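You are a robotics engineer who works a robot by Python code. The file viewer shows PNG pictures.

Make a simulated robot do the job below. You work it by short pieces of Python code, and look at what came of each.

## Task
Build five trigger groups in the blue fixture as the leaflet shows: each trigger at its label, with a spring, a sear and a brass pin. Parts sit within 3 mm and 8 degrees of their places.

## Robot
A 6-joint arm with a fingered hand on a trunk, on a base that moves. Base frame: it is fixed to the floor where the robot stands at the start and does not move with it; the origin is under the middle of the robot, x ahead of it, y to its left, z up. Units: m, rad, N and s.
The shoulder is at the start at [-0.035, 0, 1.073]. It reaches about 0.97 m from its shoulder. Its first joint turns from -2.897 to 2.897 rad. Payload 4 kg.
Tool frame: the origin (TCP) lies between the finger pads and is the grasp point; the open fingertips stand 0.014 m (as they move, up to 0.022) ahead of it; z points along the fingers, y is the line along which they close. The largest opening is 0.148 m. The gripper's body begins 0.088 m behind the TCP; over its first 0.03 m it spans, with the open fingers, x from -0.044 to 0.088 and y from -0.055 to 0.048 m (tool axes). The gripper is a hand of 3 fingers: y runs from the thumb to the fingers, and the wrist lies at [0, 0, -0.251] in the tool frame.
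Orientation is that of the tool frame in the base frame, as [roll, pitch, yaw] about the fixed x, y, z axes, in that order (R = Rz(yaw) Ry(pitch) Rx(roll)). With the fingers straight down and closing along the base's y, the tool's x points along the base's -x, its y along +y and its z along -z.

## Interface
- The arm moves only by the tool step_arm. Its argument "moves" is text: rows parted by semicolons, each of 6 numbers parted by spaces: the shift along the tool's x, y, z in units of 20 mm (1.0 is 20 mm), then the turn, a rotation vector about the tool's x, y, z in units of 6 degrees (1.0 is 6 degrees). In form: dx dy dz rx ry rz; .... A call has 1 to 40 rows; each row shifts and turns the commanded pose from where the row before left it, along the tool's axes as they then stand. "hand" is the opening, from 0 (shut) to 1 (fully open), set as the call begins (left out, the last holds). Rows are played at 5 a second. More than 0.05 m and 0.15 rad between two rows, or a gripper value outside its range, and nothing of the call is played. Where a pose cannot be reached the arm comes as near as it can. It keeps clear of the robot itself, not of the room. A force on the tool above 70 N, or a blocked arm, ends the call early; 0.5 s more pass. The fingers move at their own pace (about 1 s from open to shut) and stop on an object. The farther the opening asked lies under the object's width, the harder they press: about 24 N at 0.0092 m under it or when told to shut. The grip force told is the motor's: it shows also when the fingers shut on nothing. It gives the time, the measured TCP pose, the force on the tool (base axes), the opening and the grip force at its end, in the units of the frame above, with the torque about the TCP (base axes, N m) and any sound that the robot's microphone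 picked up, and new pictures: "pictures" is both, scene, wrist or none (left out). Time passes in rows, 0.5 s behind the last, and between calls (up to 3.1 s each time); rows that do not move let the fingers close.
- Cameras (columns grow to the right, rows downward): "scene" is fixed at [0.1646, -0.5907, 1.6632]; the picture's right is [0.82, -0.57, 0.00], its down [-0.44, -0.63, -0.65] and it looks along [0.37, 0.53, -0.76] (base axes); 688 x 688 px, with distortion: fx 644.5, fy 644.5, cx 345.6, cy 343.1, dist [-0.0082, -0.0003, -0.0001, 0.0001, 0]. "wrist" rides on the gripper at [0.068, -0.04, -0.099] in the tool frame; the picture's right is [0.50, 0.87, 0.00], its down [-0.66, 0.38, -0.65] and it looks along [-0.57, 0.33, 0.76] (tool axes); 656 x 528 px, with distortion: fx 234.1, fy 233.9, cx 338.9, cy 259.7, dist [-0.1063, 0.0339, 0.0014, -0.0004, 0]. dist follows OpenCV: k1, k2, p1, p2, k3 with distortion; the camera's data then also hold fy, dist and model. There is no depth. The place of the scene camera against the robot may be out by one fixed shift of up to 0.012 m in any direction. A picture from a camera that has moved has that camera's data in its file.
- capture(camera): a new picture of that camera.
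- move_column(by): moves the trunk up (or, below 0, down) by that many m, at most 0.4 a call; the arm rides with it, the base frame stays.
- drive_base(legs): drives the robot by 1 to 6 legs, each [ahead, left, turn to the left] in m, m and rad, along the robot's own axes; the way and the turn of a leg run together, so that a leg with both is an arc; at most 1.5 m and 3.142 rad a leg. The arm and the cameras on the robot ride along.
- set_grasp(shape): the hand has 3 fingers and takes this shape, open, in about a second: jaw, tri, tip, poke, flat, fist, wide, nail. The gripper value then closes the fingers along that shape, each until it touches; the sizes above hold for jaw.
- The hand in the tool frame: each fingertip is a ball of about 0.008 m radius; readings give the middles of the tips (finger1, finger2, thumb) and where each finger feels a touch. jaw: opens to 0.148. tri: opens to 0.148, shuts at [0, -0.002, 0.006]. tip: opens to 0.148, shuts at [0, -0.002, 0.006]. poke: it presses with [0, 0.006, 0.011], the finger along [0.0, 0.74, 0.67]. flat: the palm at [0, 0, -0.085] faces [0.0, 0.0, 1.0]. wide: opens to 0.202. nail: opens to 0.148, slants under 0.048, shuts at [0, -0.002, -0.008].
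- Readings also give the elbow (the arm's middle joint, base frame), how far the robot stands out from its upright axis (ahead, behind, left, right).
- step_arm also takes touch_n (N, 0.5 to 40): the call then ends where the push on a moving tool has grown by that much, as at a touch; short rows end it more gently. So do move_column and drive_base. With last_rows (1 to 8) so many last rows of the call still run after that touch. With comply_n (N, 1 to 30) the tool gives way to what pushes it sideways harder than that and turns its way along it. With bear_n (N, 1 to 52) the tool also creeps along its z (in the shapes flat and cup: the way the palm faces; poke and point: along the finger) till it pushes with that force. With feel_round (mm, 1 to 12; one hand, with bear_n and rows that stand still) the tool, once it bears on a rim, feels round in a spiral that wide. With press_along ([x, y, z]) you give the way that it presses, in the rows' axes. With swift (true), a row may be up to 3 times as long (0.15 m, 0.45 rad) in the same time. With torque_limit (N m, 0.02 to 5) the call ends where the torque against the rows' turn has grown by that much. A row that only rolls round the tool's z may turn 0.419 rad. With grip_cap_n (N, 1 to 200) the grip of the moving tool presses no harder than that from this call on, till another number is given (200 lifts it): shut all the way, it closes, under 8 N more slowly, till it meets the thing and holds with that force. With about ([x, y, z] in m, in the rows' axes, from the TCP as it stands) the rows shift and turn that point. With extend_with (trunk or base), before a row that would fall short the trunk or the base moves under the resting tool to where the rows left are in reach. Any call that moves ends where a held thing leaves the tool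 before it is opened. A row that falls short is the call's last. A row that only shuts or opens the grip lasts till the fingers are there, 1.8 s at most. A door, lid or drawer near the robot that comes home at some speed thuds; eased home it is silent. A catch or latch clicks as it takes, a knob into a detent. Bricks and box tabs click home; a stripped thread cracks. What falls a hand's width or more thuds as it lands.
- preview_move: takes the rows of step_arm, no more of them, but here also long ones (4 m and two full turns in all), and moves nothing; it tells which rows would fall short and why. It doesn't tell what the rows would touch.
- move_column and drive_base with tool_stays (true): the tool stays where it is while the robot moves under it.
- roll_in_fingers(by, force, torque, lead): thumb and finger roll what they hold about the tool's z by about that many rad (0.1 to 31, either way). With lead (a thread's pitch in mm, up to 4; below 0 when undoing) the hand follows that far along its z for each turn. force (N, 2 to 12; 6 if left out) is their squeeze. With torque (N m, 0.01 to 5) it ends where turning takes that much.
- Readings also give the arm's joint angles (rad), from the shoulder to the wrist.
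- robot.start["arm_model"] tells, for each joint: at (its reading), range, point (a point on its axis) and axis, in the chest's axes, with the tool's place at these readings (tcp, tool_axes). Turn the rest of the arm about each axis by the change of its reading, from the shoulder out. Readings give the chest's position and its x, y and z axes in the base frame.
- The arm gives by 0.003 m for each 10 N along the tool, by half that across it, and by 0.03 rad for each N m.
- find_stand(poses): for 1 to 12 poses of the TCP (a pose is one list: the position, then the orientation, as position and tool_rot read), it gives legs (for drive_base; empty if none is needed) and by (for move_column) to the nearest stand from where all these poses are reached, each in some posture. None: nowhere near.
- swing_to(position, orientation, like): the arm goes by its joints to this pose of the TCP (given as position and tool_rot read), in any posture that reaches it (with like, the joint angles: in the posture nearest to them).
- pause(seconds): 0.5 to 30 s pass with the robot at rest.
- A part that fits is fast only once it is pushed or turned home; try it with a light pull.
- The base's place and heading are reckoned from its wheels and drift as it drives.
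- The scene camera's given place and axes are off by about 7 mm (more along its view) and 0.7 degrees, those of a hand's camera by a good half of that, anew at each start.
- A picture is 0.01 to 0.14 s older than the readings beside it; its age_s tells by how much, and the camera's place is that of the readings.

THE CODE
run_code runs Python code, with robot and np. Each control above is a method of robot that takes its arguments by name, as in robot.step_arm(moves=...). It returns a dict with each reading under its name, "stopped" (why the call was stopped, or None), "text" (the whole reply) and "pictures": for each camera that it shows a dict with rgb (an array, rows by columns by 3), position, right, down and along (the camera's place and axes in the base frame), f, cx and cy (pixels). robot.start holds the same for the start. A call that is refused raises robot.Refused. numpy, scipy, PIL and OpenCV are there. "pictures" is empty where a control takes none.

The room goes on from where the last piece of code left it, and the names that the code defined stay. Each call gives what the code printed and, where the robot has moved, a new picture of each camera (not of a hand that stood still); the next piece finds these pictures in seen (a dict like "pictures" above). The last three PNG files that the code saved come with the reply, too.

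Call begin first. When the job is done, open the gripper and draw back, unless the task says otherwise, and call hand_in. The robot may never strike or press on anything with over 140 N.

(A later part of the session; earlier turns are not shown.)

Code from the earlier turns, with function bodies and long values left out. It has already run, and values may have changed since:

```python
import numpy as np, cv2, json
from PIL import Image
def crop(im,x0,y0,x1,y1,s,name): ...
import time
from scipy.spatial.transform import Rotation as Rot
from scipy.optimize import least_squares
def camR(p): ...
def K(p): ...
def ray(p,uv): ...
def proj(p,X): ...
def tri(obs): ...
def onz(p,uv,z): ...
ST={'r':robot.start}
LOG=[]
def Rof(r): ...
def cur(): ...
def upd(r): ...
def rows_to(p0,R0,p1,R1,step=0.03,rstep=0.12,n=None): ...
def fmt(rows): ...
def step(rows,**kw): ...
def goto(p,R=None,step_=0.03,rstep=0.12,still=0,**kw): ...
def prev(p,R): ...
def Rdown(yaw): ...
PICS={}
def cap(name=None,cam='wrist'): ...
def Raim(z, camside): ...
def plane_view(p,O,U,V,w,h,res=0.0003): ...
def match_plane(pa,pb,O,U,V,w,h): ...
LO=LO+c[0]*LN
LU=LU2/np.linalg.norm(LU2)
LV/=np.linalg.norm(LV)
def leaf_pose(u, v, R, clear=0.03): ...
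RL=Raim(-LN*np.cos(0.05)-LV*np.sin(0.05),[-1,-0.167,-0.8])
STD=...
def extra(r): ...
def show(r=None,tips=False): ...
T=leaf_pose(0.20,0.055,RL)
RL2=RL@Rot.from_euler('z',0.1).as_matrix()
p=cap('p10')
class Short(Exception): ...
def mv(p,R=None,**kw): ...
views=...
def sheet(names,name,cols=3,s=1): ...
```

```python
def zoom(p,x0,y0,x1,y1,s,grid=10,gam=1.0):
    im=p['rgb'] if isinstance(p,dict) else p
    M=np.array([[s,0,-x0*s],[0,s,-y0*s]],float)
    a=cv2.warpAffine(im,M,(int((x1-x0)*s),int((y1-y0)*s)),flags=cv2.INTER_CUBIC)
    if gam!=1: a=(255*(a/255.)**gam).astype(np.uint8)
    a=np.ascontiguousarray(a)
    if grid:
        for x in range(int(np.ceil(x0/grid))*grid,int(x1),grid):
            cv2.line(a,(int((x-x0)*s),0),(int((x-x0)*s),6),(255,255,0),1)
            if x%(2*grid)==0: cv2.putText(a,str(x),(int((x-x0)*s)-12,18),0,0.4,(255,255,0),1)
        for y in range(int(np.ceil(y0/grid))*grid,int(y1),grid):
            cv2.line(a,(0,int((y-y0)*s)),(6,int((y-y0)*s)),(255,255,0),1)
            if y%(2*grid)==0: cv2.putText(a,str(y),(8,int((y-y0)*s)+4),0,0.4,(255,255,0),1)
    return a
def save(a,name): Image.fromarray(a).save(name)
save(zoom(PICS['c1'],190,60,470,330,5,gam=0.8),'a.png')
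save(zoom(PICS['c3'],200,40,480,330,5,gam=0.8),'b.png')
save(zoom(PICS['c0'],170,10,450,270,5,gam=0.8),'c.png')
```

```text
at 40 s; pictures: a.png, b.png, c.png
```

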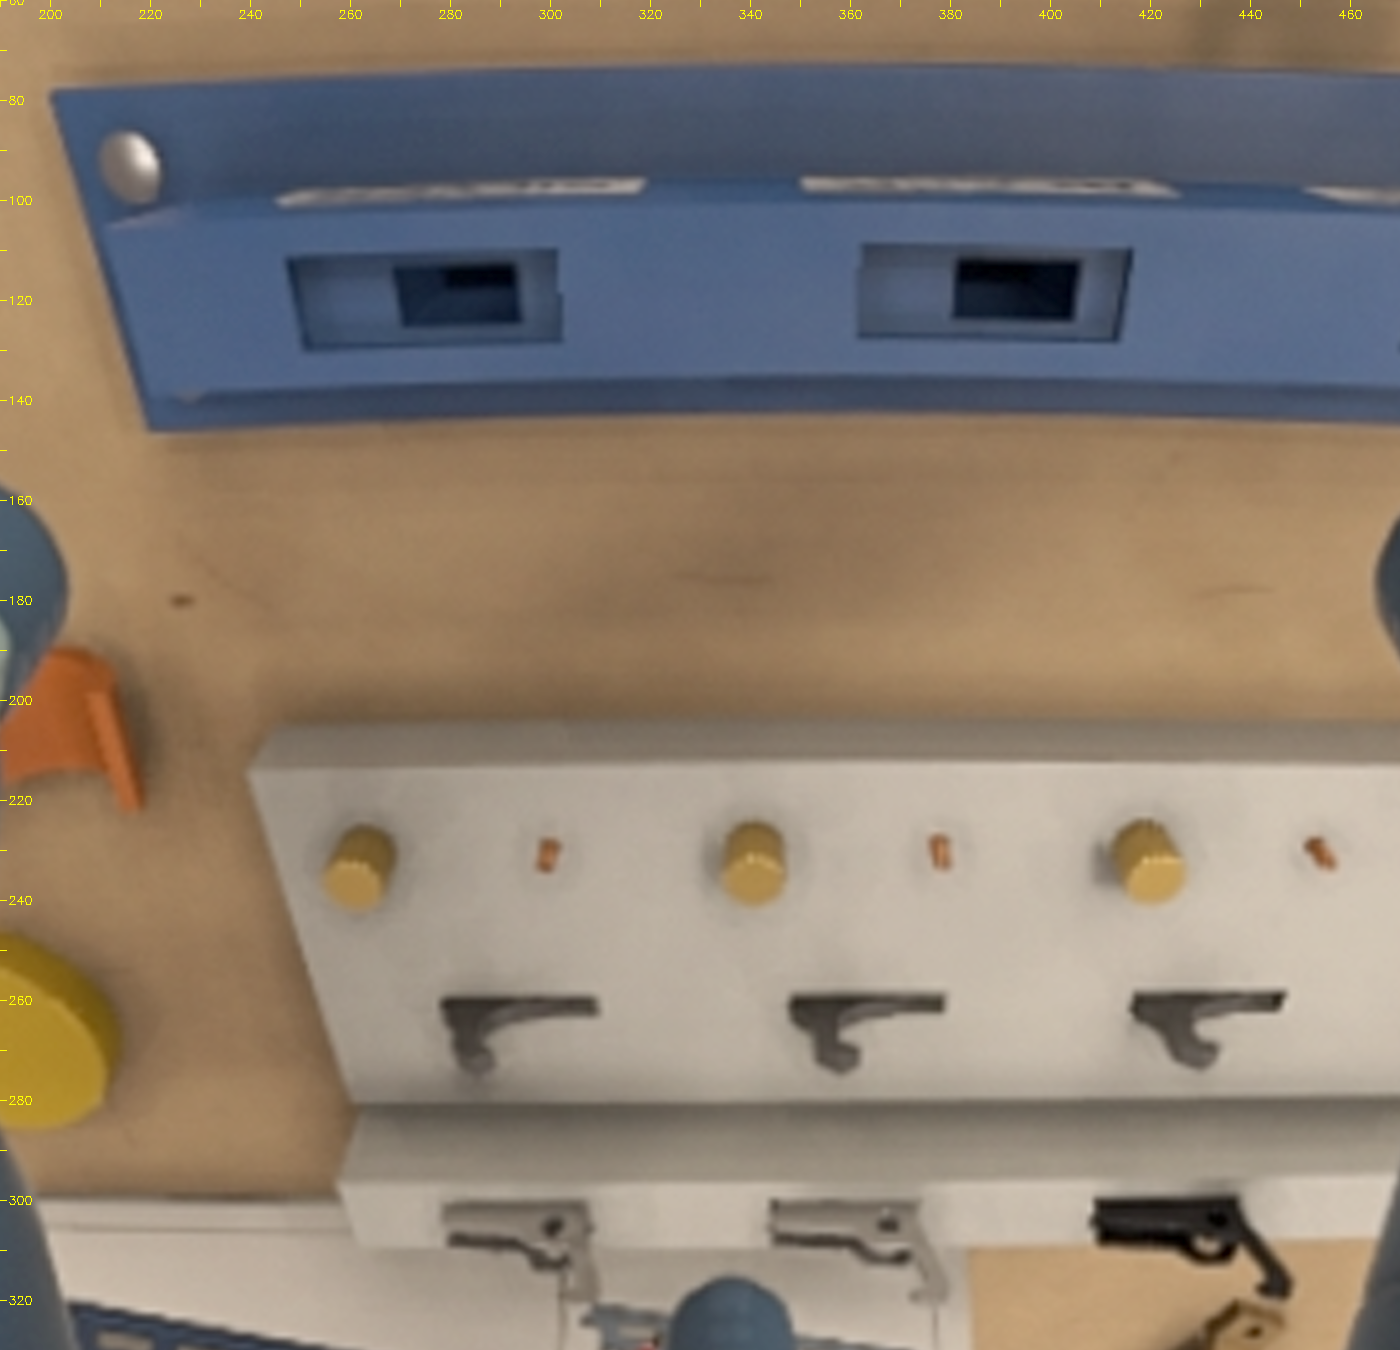

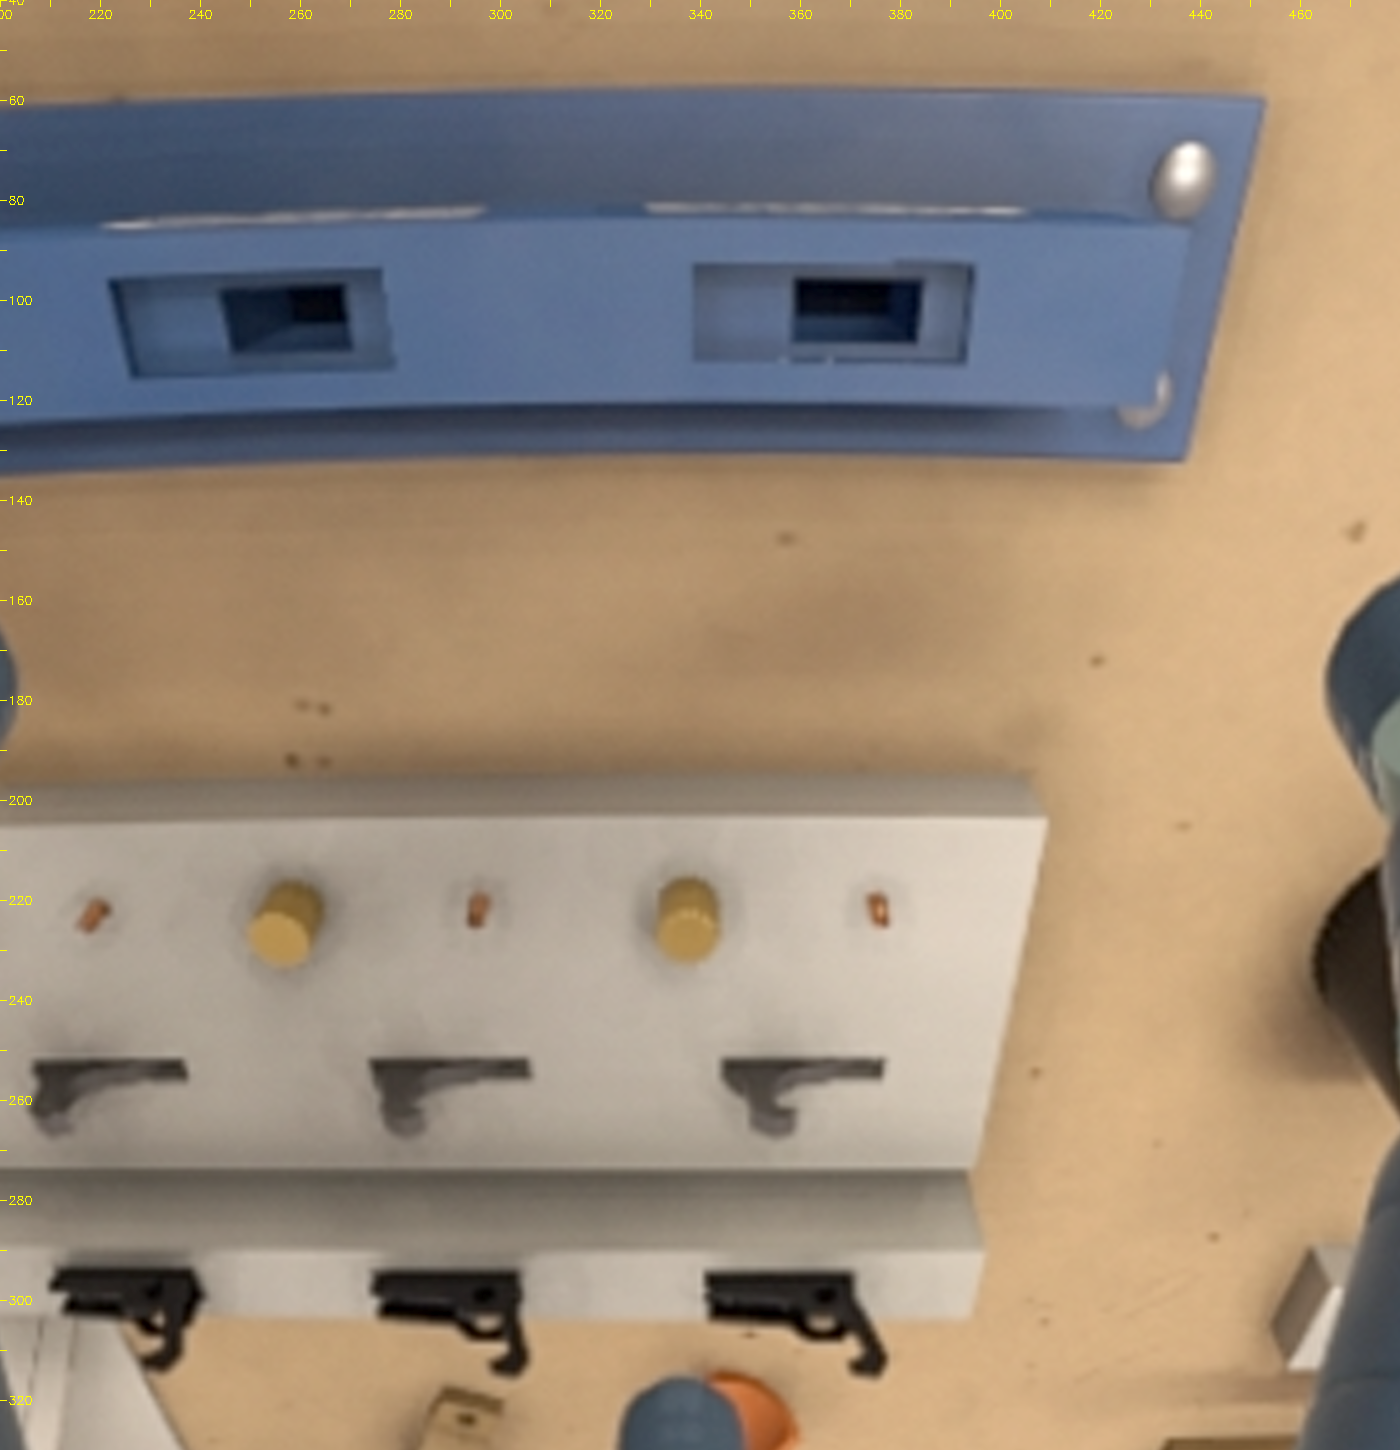

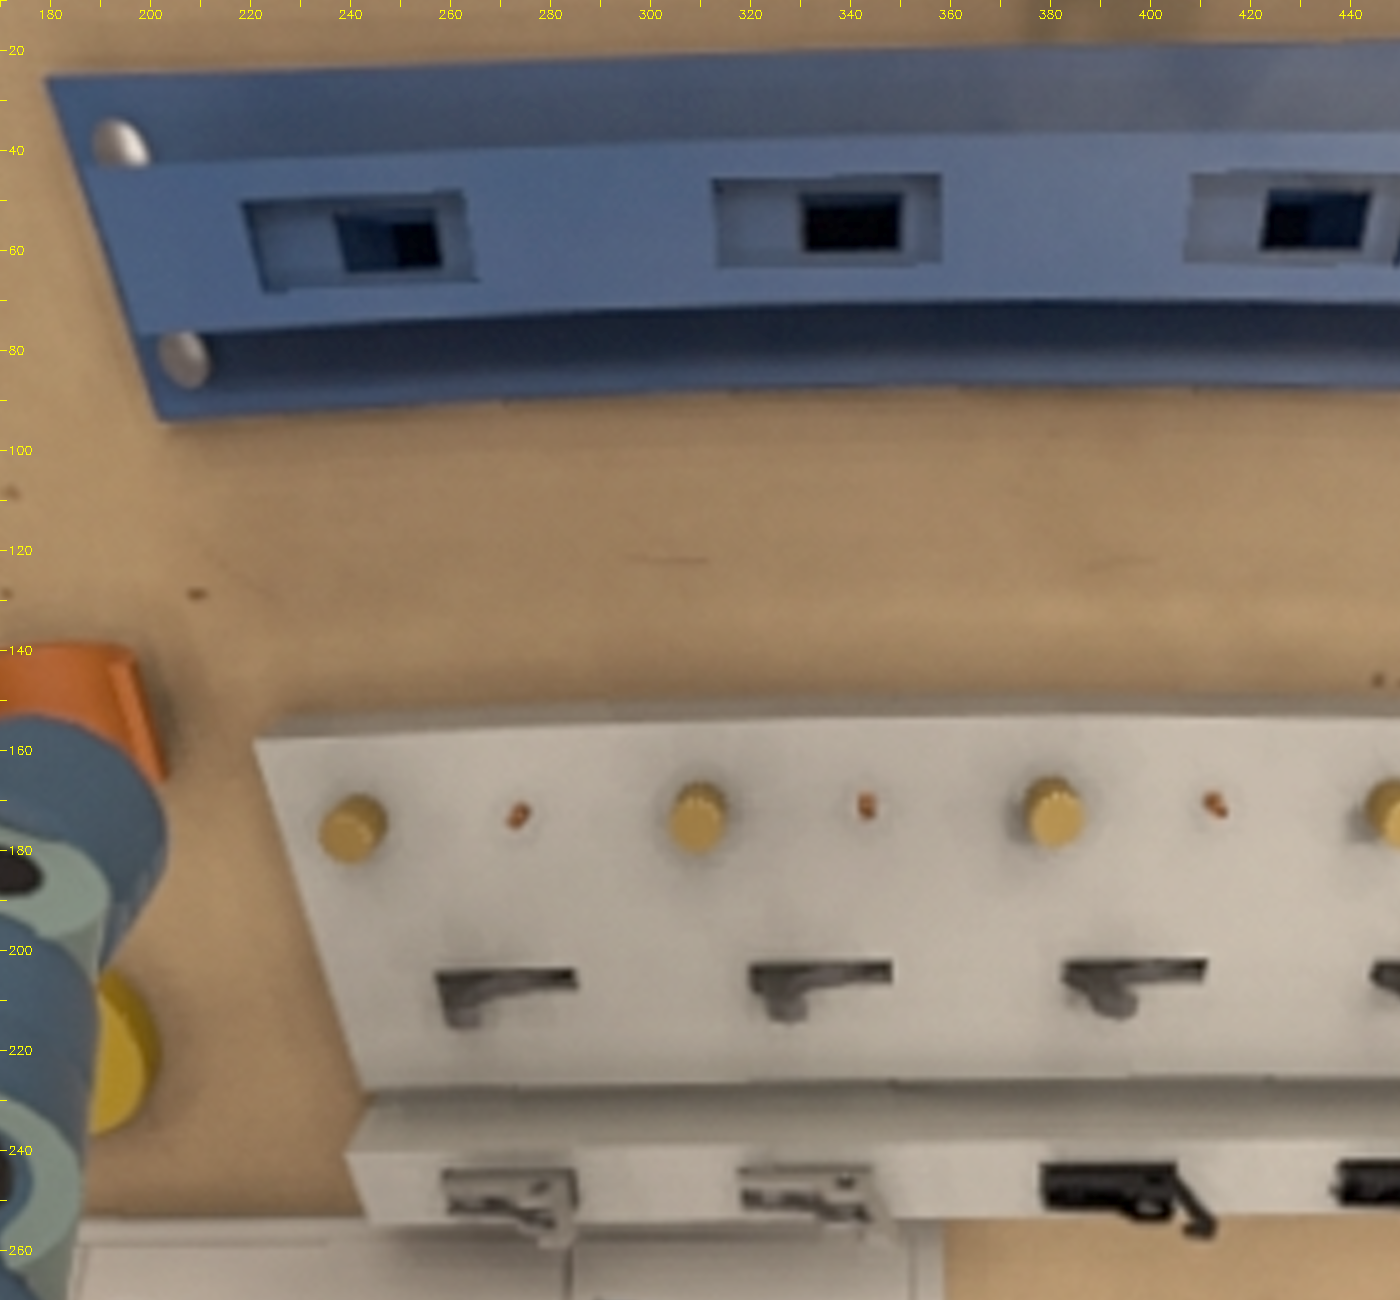

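```python
A=lambda x,y:(190+x/5,60+y/5);C=lambda x,y:(170+x/5,10+y/5);B=lambda x,y:(200+x/5,40+y/5)
pts={'plate Rn':((52,90),(46,77)),'plate Rf':((149,432),(158,421)),'pk5 Rn':((286,256),(241,202)),'pk5 Rf':((302,351),(263,293)),'pk5 Ln':((558,248),(463,190)),'pk4 Rn':((861,243),(711,179)),'pk4 Ln':((1132,248),(942,173)),
'h4 Rn':((954,258),(800,194)),'h4 Lf':((1077,322),(901,250)),'h4 Ln':((1081,260),(902,191)),'bar Rn':((107,227),(86,167)),'tray Rn':((247,770),(254,740)),'tray Rf':((353,1104),(362,1090)),'step Rn':((336,1182),(345,1155)),'step Rf':((357,1247),(368,1224)),
'pin5top':((355,885),(349,834)),'pin4top':((753,880),(697,824)),'spr5top':((546,864),(516,820)),'spr5bot':((549,846),(521,810)),'searslot5 Rn':((440,997),(434,971)),'searslot5 Ln':((598,997),(575,968)),'sear4top':((842,1068),(787,1018)),'hook3':((1278,1293),(1200,1235)),'hole5':((553,1225),(540,1187)),'tslot5Rn':((443,1206),(443,1170)),'tslot5Ln':((586,1202),(575,1168))}
th=np.radians(9.7);FU=np.array([np.sin(th),-np.cos(th),0]);FV=np.array([np.cos(th),np.sin(th),0]);FO=np.array([0.41,-0.06,0])
for n,(a,c) in pts.items():
    X,e=tri([(PICS['c1'],A(*a)),(PICS['c0'],C(*c))]);print(n,X,np.round(1000*np.array([(X-FO)@FU,(X-FO)@FV,X[2]]),1),e)
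for n,b,z in [('plate Ln',(1266,98),0.783),('pk1 Ln',(975,263),0.81),('pk1 Rn',(693,263),0.81),('tray Ln',(1047,817),0.797),('bar Ln',(1188,226),0.81)]:
    X=onz(PICS['c3'],B(*b),z);print(n,X,np.round(1000*np.array([(X-FO)@FU,(X-FO)@FV,X[2]]),1))
for n in ['c0','c1','c5','c8']:
    p=PICS[n];P_,R_=p['tcp'];print(R_.T@(p['position']-P_),(camR(p)@R_).ravel())
```

```text
plate Rn [ 0.4115 -0.266   0.795 ] [203.3 -33.2 795. ] [array([ 0.9, -0.1]), array([-0.7,  0.1])]
plate Rf [ 0.4571 -0.2597  0.7918] [204.8  12.8 791.8] [array([ 0.7, -0.1]), array([-0.6,  0.1])]
pk5 Rn [ 0.4219 -0.225   0.8263] [164.6 -16.  826.3] [array([ 1. , -0.4]), array([-0.8,  0.3])]
pk5 Rf [ 0.4327 -0.2233  0.8263] [164.8  -5.1 826.3] [array([ 1.1, -0.4]), array([-0.9,  0.3])]
pk5 Ln [ 0.4161 -0.1921  0.8254] [131.2 -16.3 825.4] [array([ 1.1, -0.8]), array([-0.8,  0.7])]
pk4 Rn [ 0.4094 -0.1558  0.8227] [ 94.3 -16.8 822.7] [array([ 1.1, -1.1]), array([-0.8,  1. ])]
pk4 Ln [ 0.4032 -0.1216  0.8201] [ 59.6 -17.1 820.1] [array([ 1.5, -1.5]), array([-1. ,  1.6])]
h4 Rn [ 0.4091 -0.1428  0.8168] [ 81.4 -14.9 816.8] [array([ 1.6, -1.5]), array([-1.1,  1.5])]
h4 Lf [ 0.4132 -0.1259  0.8202] [ 65.5  -7.9 820.2] [array([ 1., -1.]), array([-0.7,  1. ])]
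h4 Ln [ 0.4061 -0.1271  0.8183] [ 65.5 -15.2 818.3] [array([ 1.3, -1.3]), array([-0.9,  1.3])]
bar Rn [ 0.4212 -0.2452  0.8298] [184.4 -20.1 829.8] [array([ 0.9, -0.2]), array([-0.7,  0.1])]
tray Rn [ 0.5137 -0.2457  0.7998] [200.5  70.9 799.8] [array([ 0.6, -0.2]), array([-0.5,  0.1])]
tray Rf [ 0.6024 -0.2304  0.7983] [200.3 160.9 798.3] [array([ 0.1, -0.1]), array([-0.1,  0. ])]
step Rn [ 0.6117 -0.2307  0.8144] [202.2 170.  814.4] [array([ 0.2, -0.1]), array([-0.2,  0.1])]
step Rf [ 0.6318 -0.2261  0.8171] [201.1 190.7 817.1] [array([ 0.3, -0.1]), array([-0.3,  0.1])]
pin5top [ 0.5265 -0.2223  0.8132] [179.6  87.5 813.2] [array([ 1. , -0.3]), array([-0.8,  0.2])]
pin4top [ 0.5159 -0.1498  0.8088] [106.4  89.2 808.8] [array([ 1. , -0.5]), array([-0.8,  0.5])]
spr5top [ 0.5221 -0.1886  0.8045] [145.7  88.9 804.5] [array([ 0.7, -0.3]), array([-0.6,  0.3])]
spr5bot [ 0.5222 -0.1889  0.7982] [146.   88.9 798.2] [array([ 0.7, -0.3]), array([-0.6,  0.2])]
searslot5 Rn [ 0.5648 -0.2097  0.7986] [173.7 127.3 798.6] [array([ 0.4, -0.2]), array([-0.3,  0.1])]
searslot5 Ln [ 0.5595 -0.1761  0.7978] [139.6 127.8 797.8] [array([ 0.5, -0.2]), array([-0.4,  0.2])]
sear4top [ 0.5555 -0.1247  0.8145] [ 88.3 132.6 814.5] [array([ 0.3, -0.2]), array([-0.3,  0.2])]
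hook3 [ 0.5822 -0.0214  0.8405] [ -9.  176.2 840.5] [array([ 0.3, -0.2]), array([-0.2,  0.1])]
hole5 [ 0.6085 -0.1797  0.8216] [151.4 175.5 821.6] [array([ 0.4, -0.2]), array([-0.4,  0.1])]
tslot5Rn [ 0.6087 -0.2046  0.8196] [176.  171.5 819.6] [array([ 0.7, -0.3]), array([-0.6,  0.2])]
tslot5Ln [ 0.6064 -0.1725  0.8154] [144.  174.6 815.4] [array([ 0.8, -0.4]), array([-0.7,  0.3])]
plate Ln [0.3386 0.1326 0.783 ] [-201.9  -37.9  783. ]
pk1 Ln [0.3654 0.093  0.81  ] [-158.3  -18.2  810. ]
pk1 Rn [0.3723 0.057  0.81  ] [-121.7  -17.5  810. ]
tray Ln [0.4459 0.1357 0.797 ] [-186.8   68.3  797. ]
bar Ln [0.3557 0.1187 0.81  ] [-185.3  -23.4  810. ]
[ 0.0682 -0.039  -0.0983] [ 0.4976  0.8674  0.0008 -0.6563  0.377  -0.6536 -0.5672  0.3247  0.7569]
[ 0.0669 -0.0396 -0.0985] [ 0.5012  0.8653  0.0013 -0.6545  0.38   -0.6536 -0.566   0.3268  0.7569]
[ 0.0687 -0.0392 -0.0983] [ 0.5003  0.8659 -0.0009 -0.6551  0.3777 -0.6545 -0.5663  0.328   0.7561]
[ 0.07   -0.0401 -0.0972] [ 0.5004  0.8659 -0.0034 -0.6551  0.3759 -0.6554 -0.5661  0.3302  0.7554]
at 40 s; pictures: none, as the robot has not moved
```

```python
from scipy.ndimage import map_coordinates, gaussian_filter
# nominal mount
MR=np.array([[0.5,0.866,0],[-0.655,0.378,-0.6543],[-0.5665,0.327,0.7563]]);MR=Rot.from_matrix(MR).as_matrix() # tool->cam
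MP=np.array([0.069,-0.0398,-0.0999])
p=robot.start['pictures']['wrist'];R_=Rof(robot.start);print(R_.T@(p['position']-robot.start['position']),camR(p)@R_)
r=robot.capture(camera='wrist');print([k for k in r], r.get('position'),r.get('tool_rot'));p=r['pictures']['wrist'];print(p['position'],PICS['c9']['position'],seen['wrist']['position'],p['along'],PICS['c9']['along'])
# hand mask from variance over views
st=np.array([PICS['c%d'%i]['rgb'].astype(float) for i in range(10)])
med=np.median(st,0);sd=np.percentile(np.abs(st-med).max(-1),80,axis=0)
save(np.hstack([med.astype(np.uint8),np.repeat(np.clip(sd*3,0,255)[...,None],3,2).astype(np.uint8)]),'a.png')
```

```text
[ 0.0691 -0.0403 -0.0999] [[ 0.4988  0.8668  0.    ]
 [-0.6557  0.3772 -0.6541]
 [-0.5668  0.3261  0.7565]]
['stopped', 'text', 'taken', 'pictures'] None None
[ 0.5307 -0.0575  1.0215] [ 0.5307 -0.0575  1.0215] [ 0.5307 -0.0575  1.0215] [-0.5685  0.3255 -0.7556] [-0.5685  0.3255 -0.7556]
at 40 s; pictures: a.png
```

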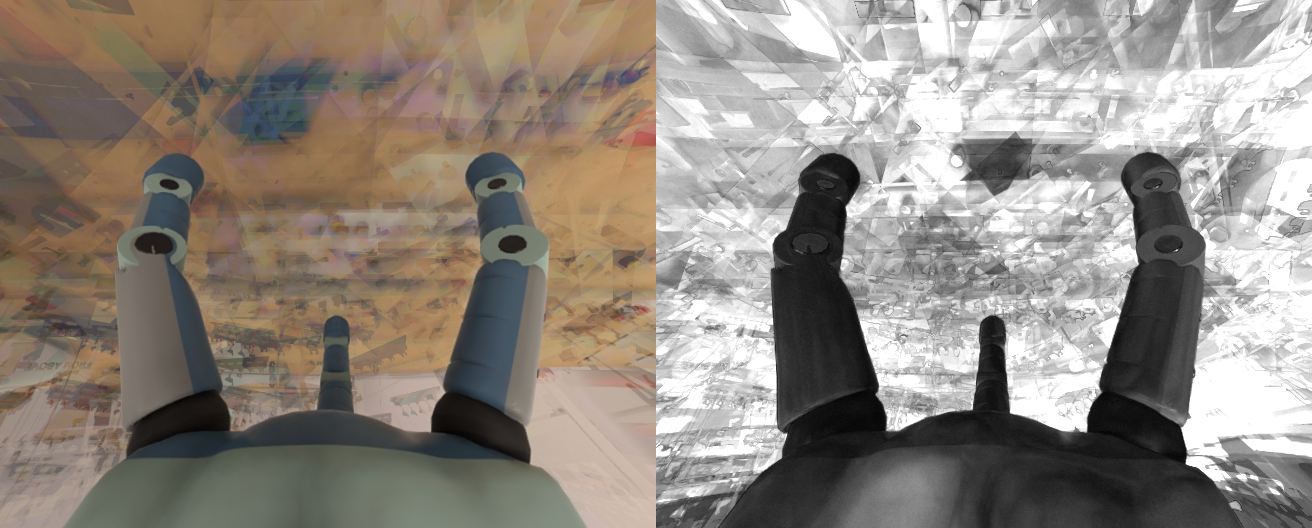

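```python
m=(sd<35).astype(np.uint8);n_,lab=cv2.connectedComponents(m);m=(lab==lab[520,330]).astype(np.uint8)
m=cv2.morphologyEx(m,cv2.MORPH_CLOSE,np.ones((9,9)));m[440:]=1;MASK_OPEN=cv2.dilate(m,np.ones((9,9)))>0
MR=Rot.from_matrix(np.array([[0.4995,0.8663,0],[-0.6553,0.3776,-0.6542],[-0.5665,0.3268,0.7564]])).as_matrix();MP=np.array([0.0690,-0.0400,-0.0995])
WK=dict(f=234.1,fy=233.9,cx=338.9,cy=259.7,dist=np.array([-0.1063,0.0339,0.0014,-0.0004,0]))
def pj(Rc,pc,X,k=WK):
    c=(X-pc)@Rc.T;z=np.maximum(c[:,2],1e-4);x=c[:,0]/z;y=c[:,1]/z;k1,k2,p1,p2,k3=k['dist'];r2=x*x+y*y
    f=1+k1*r2+k2*r2*r2
    return np.c_[k['f']*(x*f+2*p1*x*y+p2*(r2+2*x*x))+k['cx'],k['fy']*(y*f+p1*(r2+2*y*y)+2*p2*x*y)+k['cy']]
# model, in mm
MD=dict(fx=410-10*0.986,fy=-60-10*0.168,fth=9.7,z0=782,pz=790,pu=203,pv=24,bz=818,bu=185,bv=10.5,pitch=71,k0=-13,k1=22,kv=5.7,kz=815,h0=-7,h1=9,hv=3.7,
        tx=410+5*0.168+70*0.986,ty=-60-5*0.986+70*0.168,tth=9.7,tz=798,tu=195,tv1=97,tv2=119,sz=816)
def frame(x,y,th):
    t=np.radians(th);return np.array([x,y,0.]),np.array([[np.sin(t),-np.cos(t),0],[np.cos(t),np.sin(t),0],[0,0,1]])
def F2W(q,M=None):
    M=M or MD;o,A=frame(M['fx'],M['fy'],M['fth']);return (o+np.array(q,float)@A)/1000
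def T2W(q,M=None):
    M=M or MD;o,A=frame(M['tx'],M['ty'],M['tth']);return (o+np.array(q,float)@A)/1000
def W2F(X,M=None):
    M=M or MD;o,A=frame(M['fx'],M['fy'],M['fth']);return (np.array(X)*1000-o)@A.T
def W2T(X,M=None):
    M=M or MD;o,A=frame(M['tx'],M['ty'],M['tth']);return (np.array(X)*1000-o)@A.T
def rect(u0,u1,v0,v1,z): return [[(u0,v0,z),(u1,v0,z)],[(u0,v1,z),(u1,v1,z)],[(u0,v0,z),(u0,v1,z)],[(u1,v0,z),(u1,v1,z)]]
def segs(M):
    f=rect(-M['pu'],M['pu'],-M['pv'],M['pv'],M['pz'])+rect(-M['bu'],M['bu'],-M['bv'],M['bv'],M['bz'])
    for i in range(5):
        c=(i-2)*M['pitch']
        f+=rect(c+M['k0'],c+M['k1'],-M['kv'],M['kv'],M['bz'])+rect(c+M['h0'],c+M['h1'],-M['hv'],M['hv'],M['kz'])
    tu=M['tu']
    t=rect(-tu,tu,0,M['tv1'],M['tz'])+rect(-tu,tu,M['tv1'],M['tv2'],M['sz'])+[[(-tu,0,M['z0']),(tu,0,M['z0'])]]
    return np.concatenate([F2W(np.array(f),M),T2W(np.array(t),M)])
def boxes(M): return [('F',(-M['pu'],-M['pv'],M['z0']),(M['pu'],M['pv'],M['pz'])),('F',(-M['bu'],-M['bv'],M['pz']),(M['bu'],M['bv'],M['bz'])),('T',(-M['tu'],0,M['z0']),(M['tu'],M['tv2'],M['tz'])),('T',(-M['tu'],M['tv1'],M['tz']),(M['tu'],M['tv2'],M['sz']))]
def visible(X,pc,si,M):
    ok=np.ones(len(X),bool);ishole=(si>=8)&(si<48)&(((si-8)%8)>=4)
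    for j,(fr,lo,hi) in enumerate(boxes(M)):
        W=W2F if fr=='F' else W2T
        a=W(X,M);d=W(pc,M)-a;d[np.abs(d)<1e-9]=1e-9
        t0=(np.array(lo)+0.3-a)/d;t1=(np.array(hi)-0.3-a)/d
        tn=np.minimum(t0,t1).max(1);tf=np.maximum(t0,t1).min(1)
        hit=(tf>np.maximum(tn,0))&(tn<1)
        if j==1: hit&=~ishole
        ok&=~hit
    return ok
def samples(M,d=0.002):
    S=segs(M);si=[];t=[]
    for i,s in enumerate(S):
        L=np.linalg.norm(s[1]-s[0]);n=max(3,int(L/(d if L<0.05 else 2*d)));e=min(0.0015/L,0.25)
        si+=[i]*n;t+=list(np.linspace(e,1-e,n))
    return np.array(si),np.array(t)
def find_edges(img,Rc,pc,M,mask,rng=4,thr=4,k=WK,skip=None):
    S=segs(M);si,t=samples(M);X=S[si,0]+t[:,None]*(S[si,1]-S[si,0]);D=S[si,1]-S[si,0];D/=np.linalg.norm(D,axis=1)[:,None]
    c=(X-pc)@Rc.T;uv=pj(Rc,pc,X,k);tg=pj(Rc,pc,X+D*1e-4,k)-uv;tg/=np.linalg.norm(tg,axis=1)[:,None]+1e-12;nr=np.c_[-tg[:,1],tg[:,0]]
    H,W=img.shape[:2]
    ok=(c[:,2]>0.02)&(np.hypot(c[:,0],c[:,1])<1.9*c[:,2])&(uv[:,0]>8)&(uv[:,0]<W-8)&(uv[:,1]>8)&(uv[:,1]<H-8)&visible(X,pc,si,M)
    if skip is not None: ok&=~skip(si,X)
    ok[ok]&=~mask[uv[ok,1].astype(int),uv[ok,0].astype(int)]
    si,t,uv,nr,tg=si[ok],t[ok],uv[ok],nr[ok],tg[ok]
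    o=np.arange(-rng-1,rng+1.01,0.25);prof=0
    for w in (-0.7,0,0.7):
        q=uv[:,None]+o[None,:,None]*nr[:,None]+w*tg[:,None]
        prof=prof+np.stack([map_coordinates(img[...,ch].astype(float),[q[...,1],q[...,0]],order=3) for ch in range(3)],-1)/3
    g=np.linalg.norm(prof[:,4:]-prof[:,:-4],axis=-1);oo=o[2:-2]
    gw=g*np.exp(-0.5*(oo/(rng*0.9))**2);gw[:,:2]=0;gw[:,-2:]=0
    lm=np.zeros_like(g,bool);lm[:,1:-1]=(g[:,1:-1]>=g[:,:-2])&(g[:,1:-1]>=g[:,2:]);gw*=lm
    j=np.clip(gw.argmax(1),1,len(oo)-2);I=np.arange(len(j));a,b,c_=g[I,j-1],g[I,j],g[I,j+1]
    off=oo[j]+0.25*np.clip(0.5*(a-c_)/(a-2*b+c_-1e-9),-1,1);ok=gw[I,j]>thr
    return dict(si=si[ok],t=t[ok],uv=(uv+off[:,None]*nr)[ok],nr=nr[ok],w=np.clip(b[ok]/25,0.2,1))
def eres(E,Rc,pc,S,k=WK):
    X=S[E['si'],0]+E['t'][:,None]*(S[E['si'],1]-S[E['si'],0]);return ((pj(Rc,pc,X,k)-E['uv'])*E['nr']).sum(1)
def campose(p,he,d=np.zeros(6)):
    Rc=camR(p);Rc=Rot.from_matrix(Rc).as_matrix();pc=np.array(p['position'])
    return Rot.from_rotvec((he[3:]+d[3:])*1e-3).as_matrix()@Rc, pc+Rc.T@(he[:3]+d[:3])*1e-3
def overlay(img,Rc,pc,M,s=2,k=WK):
    a=np.ascontiguousarray(cv2.warpAffine(img,np.array([[s,0,0],[0,s,0]],float),(img.shape[1]*s,img.shape[0]*s),flags=cv2.INTER_CUBIC))
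    S=segs(M);si,t=samples(M,0.001);X=S[si,0]+t[:,None]*(S[si,1]-S[si,0]);c=(X-pc)@Rc.T
    ok=visible(X,pc,si,M)&(c[:,2]>0.02)&(np.hypot(c[:,0],c[:,1])<1.9*c[:,2])
    for q in pj(Rc,pc,X[ok],k)*s: cv2.circle(a,(int(round(q[0])),int(round(q[1]))),0,(255,0,0),-1)
    return a
HE=np.zeros(6)
save(np.vstack([np.hstack([overlay(PICS[n]['rgb'],*campose(PICS[n],HE),MD)[:700,200:1150] for n in ns]) for ns in (['c1','c3'],['c5','c8'])]),'a.png')
```

```text
at 40 s; pictures: a.png
```

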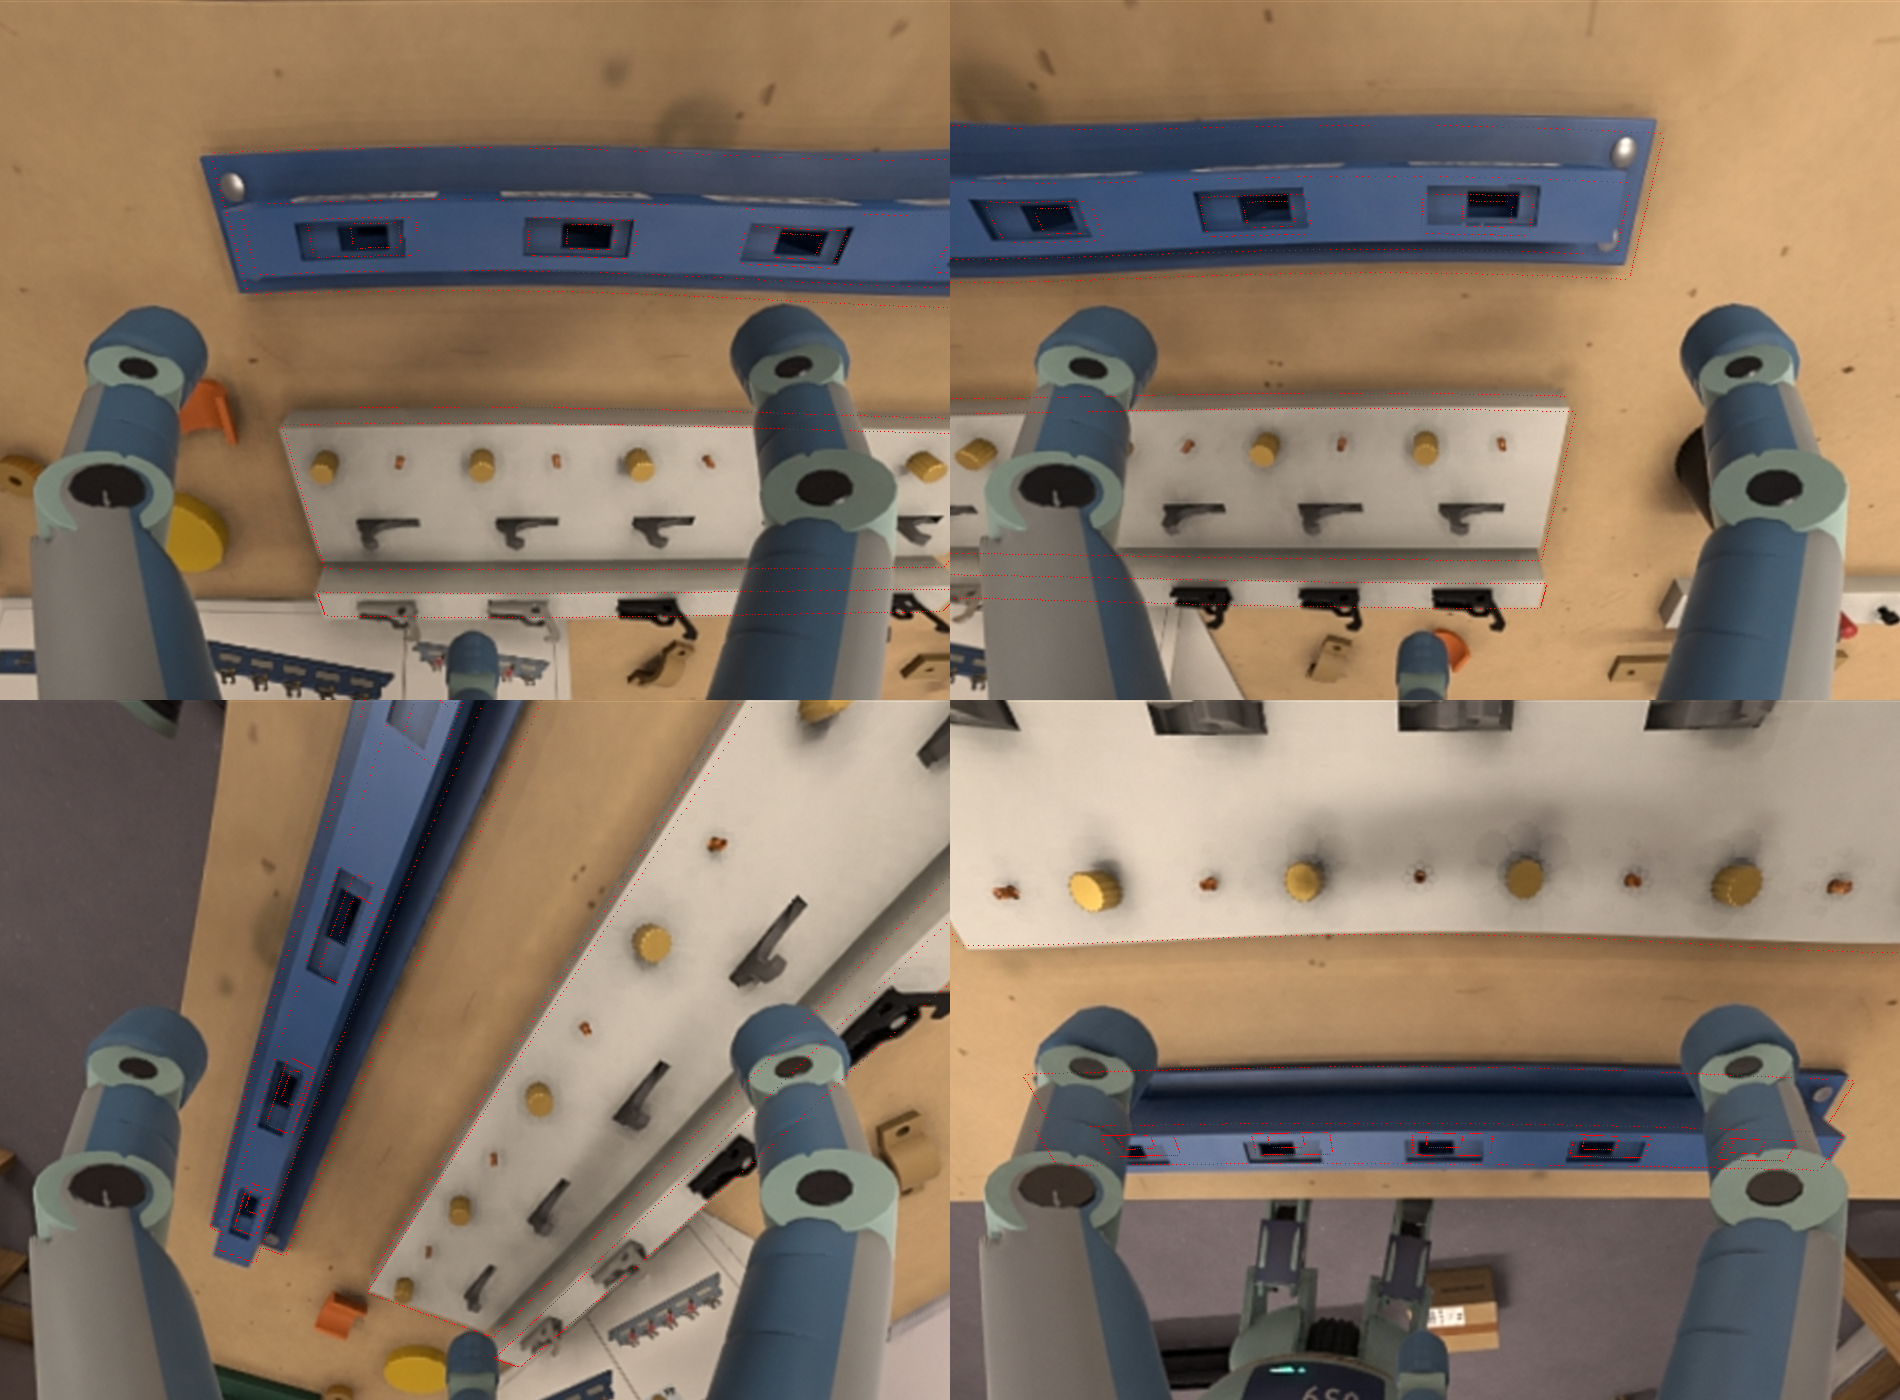

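```python
def joint_fit(names,M,he,Ds,rng,skip=None,fixed=(),sp=1.0,sr=2.0,masks=None,manual=()):
    Es=[find_edges(PICS[n]['rgb'],*campose(PICS[n],he,Ds[i]),M,MASK_OPEN if masks is None else masks[i],rng,skip=skip) for i,n in enumerate(names)]
    keys=[k for k in M if k not in fixed];x0=np.r_[[M[k] for k in keys],he,Ds.ravel()];nk=len(keys)
    def un(x):
        M2=dict(M);M2.update(zip(keys,x[:nk]));return M2,x[nk:nk+6],x[nk+6:].reshape(-1,6)
    def f(x,raw=False):
        M2,h,D=un(x);S=segs(M2);rs=[eres(Es[i],*campose(PICS[n],h,D[i]),S) for i,n in enumerate(names)]
        if raw: return rs
        e=np.concatenate(rs);w=np.concatenate([E['w'] for E in Es]);c=max(0.25,rng/8)
        e=np.sign(e)*c*np.sqrt(np.log1p((e/c)**2))*w/0.5
        mm=[(pj(*campose(PICS[n],h,Ds[names.index(n)]),g(M2)[None])[0]-uv)*2 for n,uv,g in manual]
        return np.r_[e,(D/np.r_[[sp]*3,[sr]*3]).ravel(),h/np.r_[4,4,4,8,8,8],(x[:nk]-x0[:nk])/20,np.ravel(mm)]
    s=least_squares(f,x0,max_nfev=15);rs=f(s.x,True)
    print('rng',rng,'med',np.round([np.median(np.abs(r)) for r in rs],2),[len(r) for r in rs])
    return un(s.x)
names=['a1']+['c%d'%i for i in range(10)];Ds=np.zeros((len(names),6))
def pk(i,a,b,z): return lambda M:F2W(((i-2)*M['pitch']+M[a],b[0]*M[b[1]],M[z]),M)
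manual=[]
for n,T_,j in (('c1',A,0),('c0',C,1)):
    for nm,g in [('pk5 Rn',pk(4,'k1',(-1,'kv'),'bz')),('pk5 Rf',pk(4,'k1',(1,'kv'),'bz')),('pk5 Ln',pk(4,'k0',(-1,'kv'),'bz')),('pk4 Rn',pk(3,'k1',(-1,'kv'),'bz')),('pk4 Ln',pk(3,'k0',(-1,'kv'),'bz')),('h4 Rn',pk(3,'h1',(-1,'hv'),'kz')),('h4 Ln',pk(3,'h0',(-1,'hv'),'kz')),('h4 Lf',pk(3,'h0',(1,'hv'),'kz')),
      ('plate Rn',lambda M:F2W((M['pu'],-M['pv'],M['pz']),M)),('plate Rf',lambda M:F2W((M['pu'],M['pv'],M['pz']),M)),('bar Rn',lambda M:F2W((M['bu'],-M['bv'],M['bz']),M)),('tray Rn',lambda M:T2W((M['tu'],0,M['tz']),M)),('tray Rf',lambda M:T2W((M['tu'],M['tv1'],M['tz']),M)),('step Rn',lambda M:T2W((M['tu'],M['tv1'],M['sz']),M))]:
        manual.append((n,np.array(T_(*pts[nm][j])),g))
for b,g in [((1266,98),lambda M:F2W((-M['pu'],-M['pv'],M['pz']),M)),((1186,461),lambda M:F2W((-M['pu'],M['pv'],M['pz']),M)),((975,263),pk(0,'k0',(-1,'kv'),'bz')),((693,263),pk(0,'k1',(-1,'kv'),'bz')),((1047,817),lambda M:T2W((-M['tu'],0,M['tz']),M)),((1188,226),lambda M:F2W((-M['bu'],-M['bv'],M['bz']),M)),((794,278),pk(0,'h1',(-1,'hv'),'kz')),((918,342),pk(0,'h0',(1,'hv'),'kz'))]:
    manual.append(('c3',np.array(B(*b)),g))
t0=time.time()
only=lambda si,X:~((si>=48)&(si<=51)&(si!=49))
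MD,HE,Ds=joint_fit(names,MD,HE,Ds,7,skip=only,manual=manual)
MD,HE,Ds=joint_fit(names,MD,HE,Ds,4,skip=lambda si,X:(si>=4)&(si<48),manual=manual)
for rng in (3,2,1.5): MD,HE,Ds=joint_fit(names,MD,HE,Ds,rng)
print({k:round(float(v),2) for k,v in MD.items()});print(HE);print(Ds.round(2),time.time()-t0)
save(np.vstack([np.hstack([overlay(PICS[n]['rgb'],*campose(PICS[n],HE,Ds[names.index(n)]),MD)[:700,200:1150] for n in ns]) for ns in (['c1','c3'],['c5','c8'])]),'a.png')
```

```text
rng 7 med [0.15 0.12 0.12 0.09 0.11 0.06 0.06 0.07 0.05 0.14 0.05] [104, 127, 128, 76, 124, 97, 94, 69, 77, 117, 93]
rng 4 med [0.21 0.32 0.23 0.21 0.2  0.14 0.31 0.44 0.29 0.2  0.2 ] [665, 661, 625, 591, 615, 619, 526, 307, 275, 195, 317]
rng 3 med [0.2  0.18 0.15 0.17 0.19 0.15 0.14 0.22 0.23 0.16 0.3 ] [1187, 1146, 1019, 1108, 998, 930, 858, 521, 684, 552, 719]
rng 2 med [0.17 0.19 0.14 0.16 0.18 0.14 0.12 0.17 0.15 0.15 0.14] [1186, 1148, 1020, 1106, 996, 928, 862, 509, 693, 554, 732]
rng 1.5 med [0.17 0.19 0.14 0.16 0.17 0.13 0.12 0.15 0.13 0.15 0.13] [1183, 1134, 1014, 1105, 989, 925, 845, 497, 679, 554, 728]
{'fx': 398.4, 'fy': -63.01, 'fth': 10.21, 'z0': 778.26, 'pz': 785.77, 'pu': 204.79, 'pv': 23.88, 'bz': 822.05, 'bu': 185.12, 'bv': 10.05, 'pitch': 72.06, 'k0': -15.61, 'k1': 18.82, 'kv': 5.63, 'kz': 819.01, 'h0': -9.9, 'h1': 6.14, 'hv': 3.6, 'tx': 480.95, 'ty': -53.38, 'tth': 10.2, 'tz': 796.15, 'tu': 195.25, 'tv1': 90.33, 'tv2': 114.9, 'sz': 821.53}
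[ 2.6514 -1.1379 -1.1558  6.1631  2.6312 -2.2408]
[[-0.33 -0.37  0.02  0.16  0.16 -0.86]
 [-0.9   0.24  1.38 -0.76 -0.64  0.65]
 [ 0.7  -0.46 -0.09  1.89  0.27 -0.46]
 [ 0.05  0.07  0.12  0.39  0.37 -1.39]
 [-0.1  -0.25  0.4   1.99 -0.75 -0.91]
 [ 0.19 -0.46 -0.58  1.09 -0.    0.89]
 [ 0.09  0.18 -0.07 -0.62 -0.59  0.72]
 [ 0.23  0.46 -0.35  0.37 -1.09 -0.27]
 [-0.11 -0.42 -0.09 -0.99 -0.13  0.44]
 [-0.27  1.2  -1.27 -1.25  1.79  0.97]
 [ 0.61 -0.26  0.46 -1.88  0.78  0.09]] 114.29690289497375
at 40 s; pictures: a.png
```

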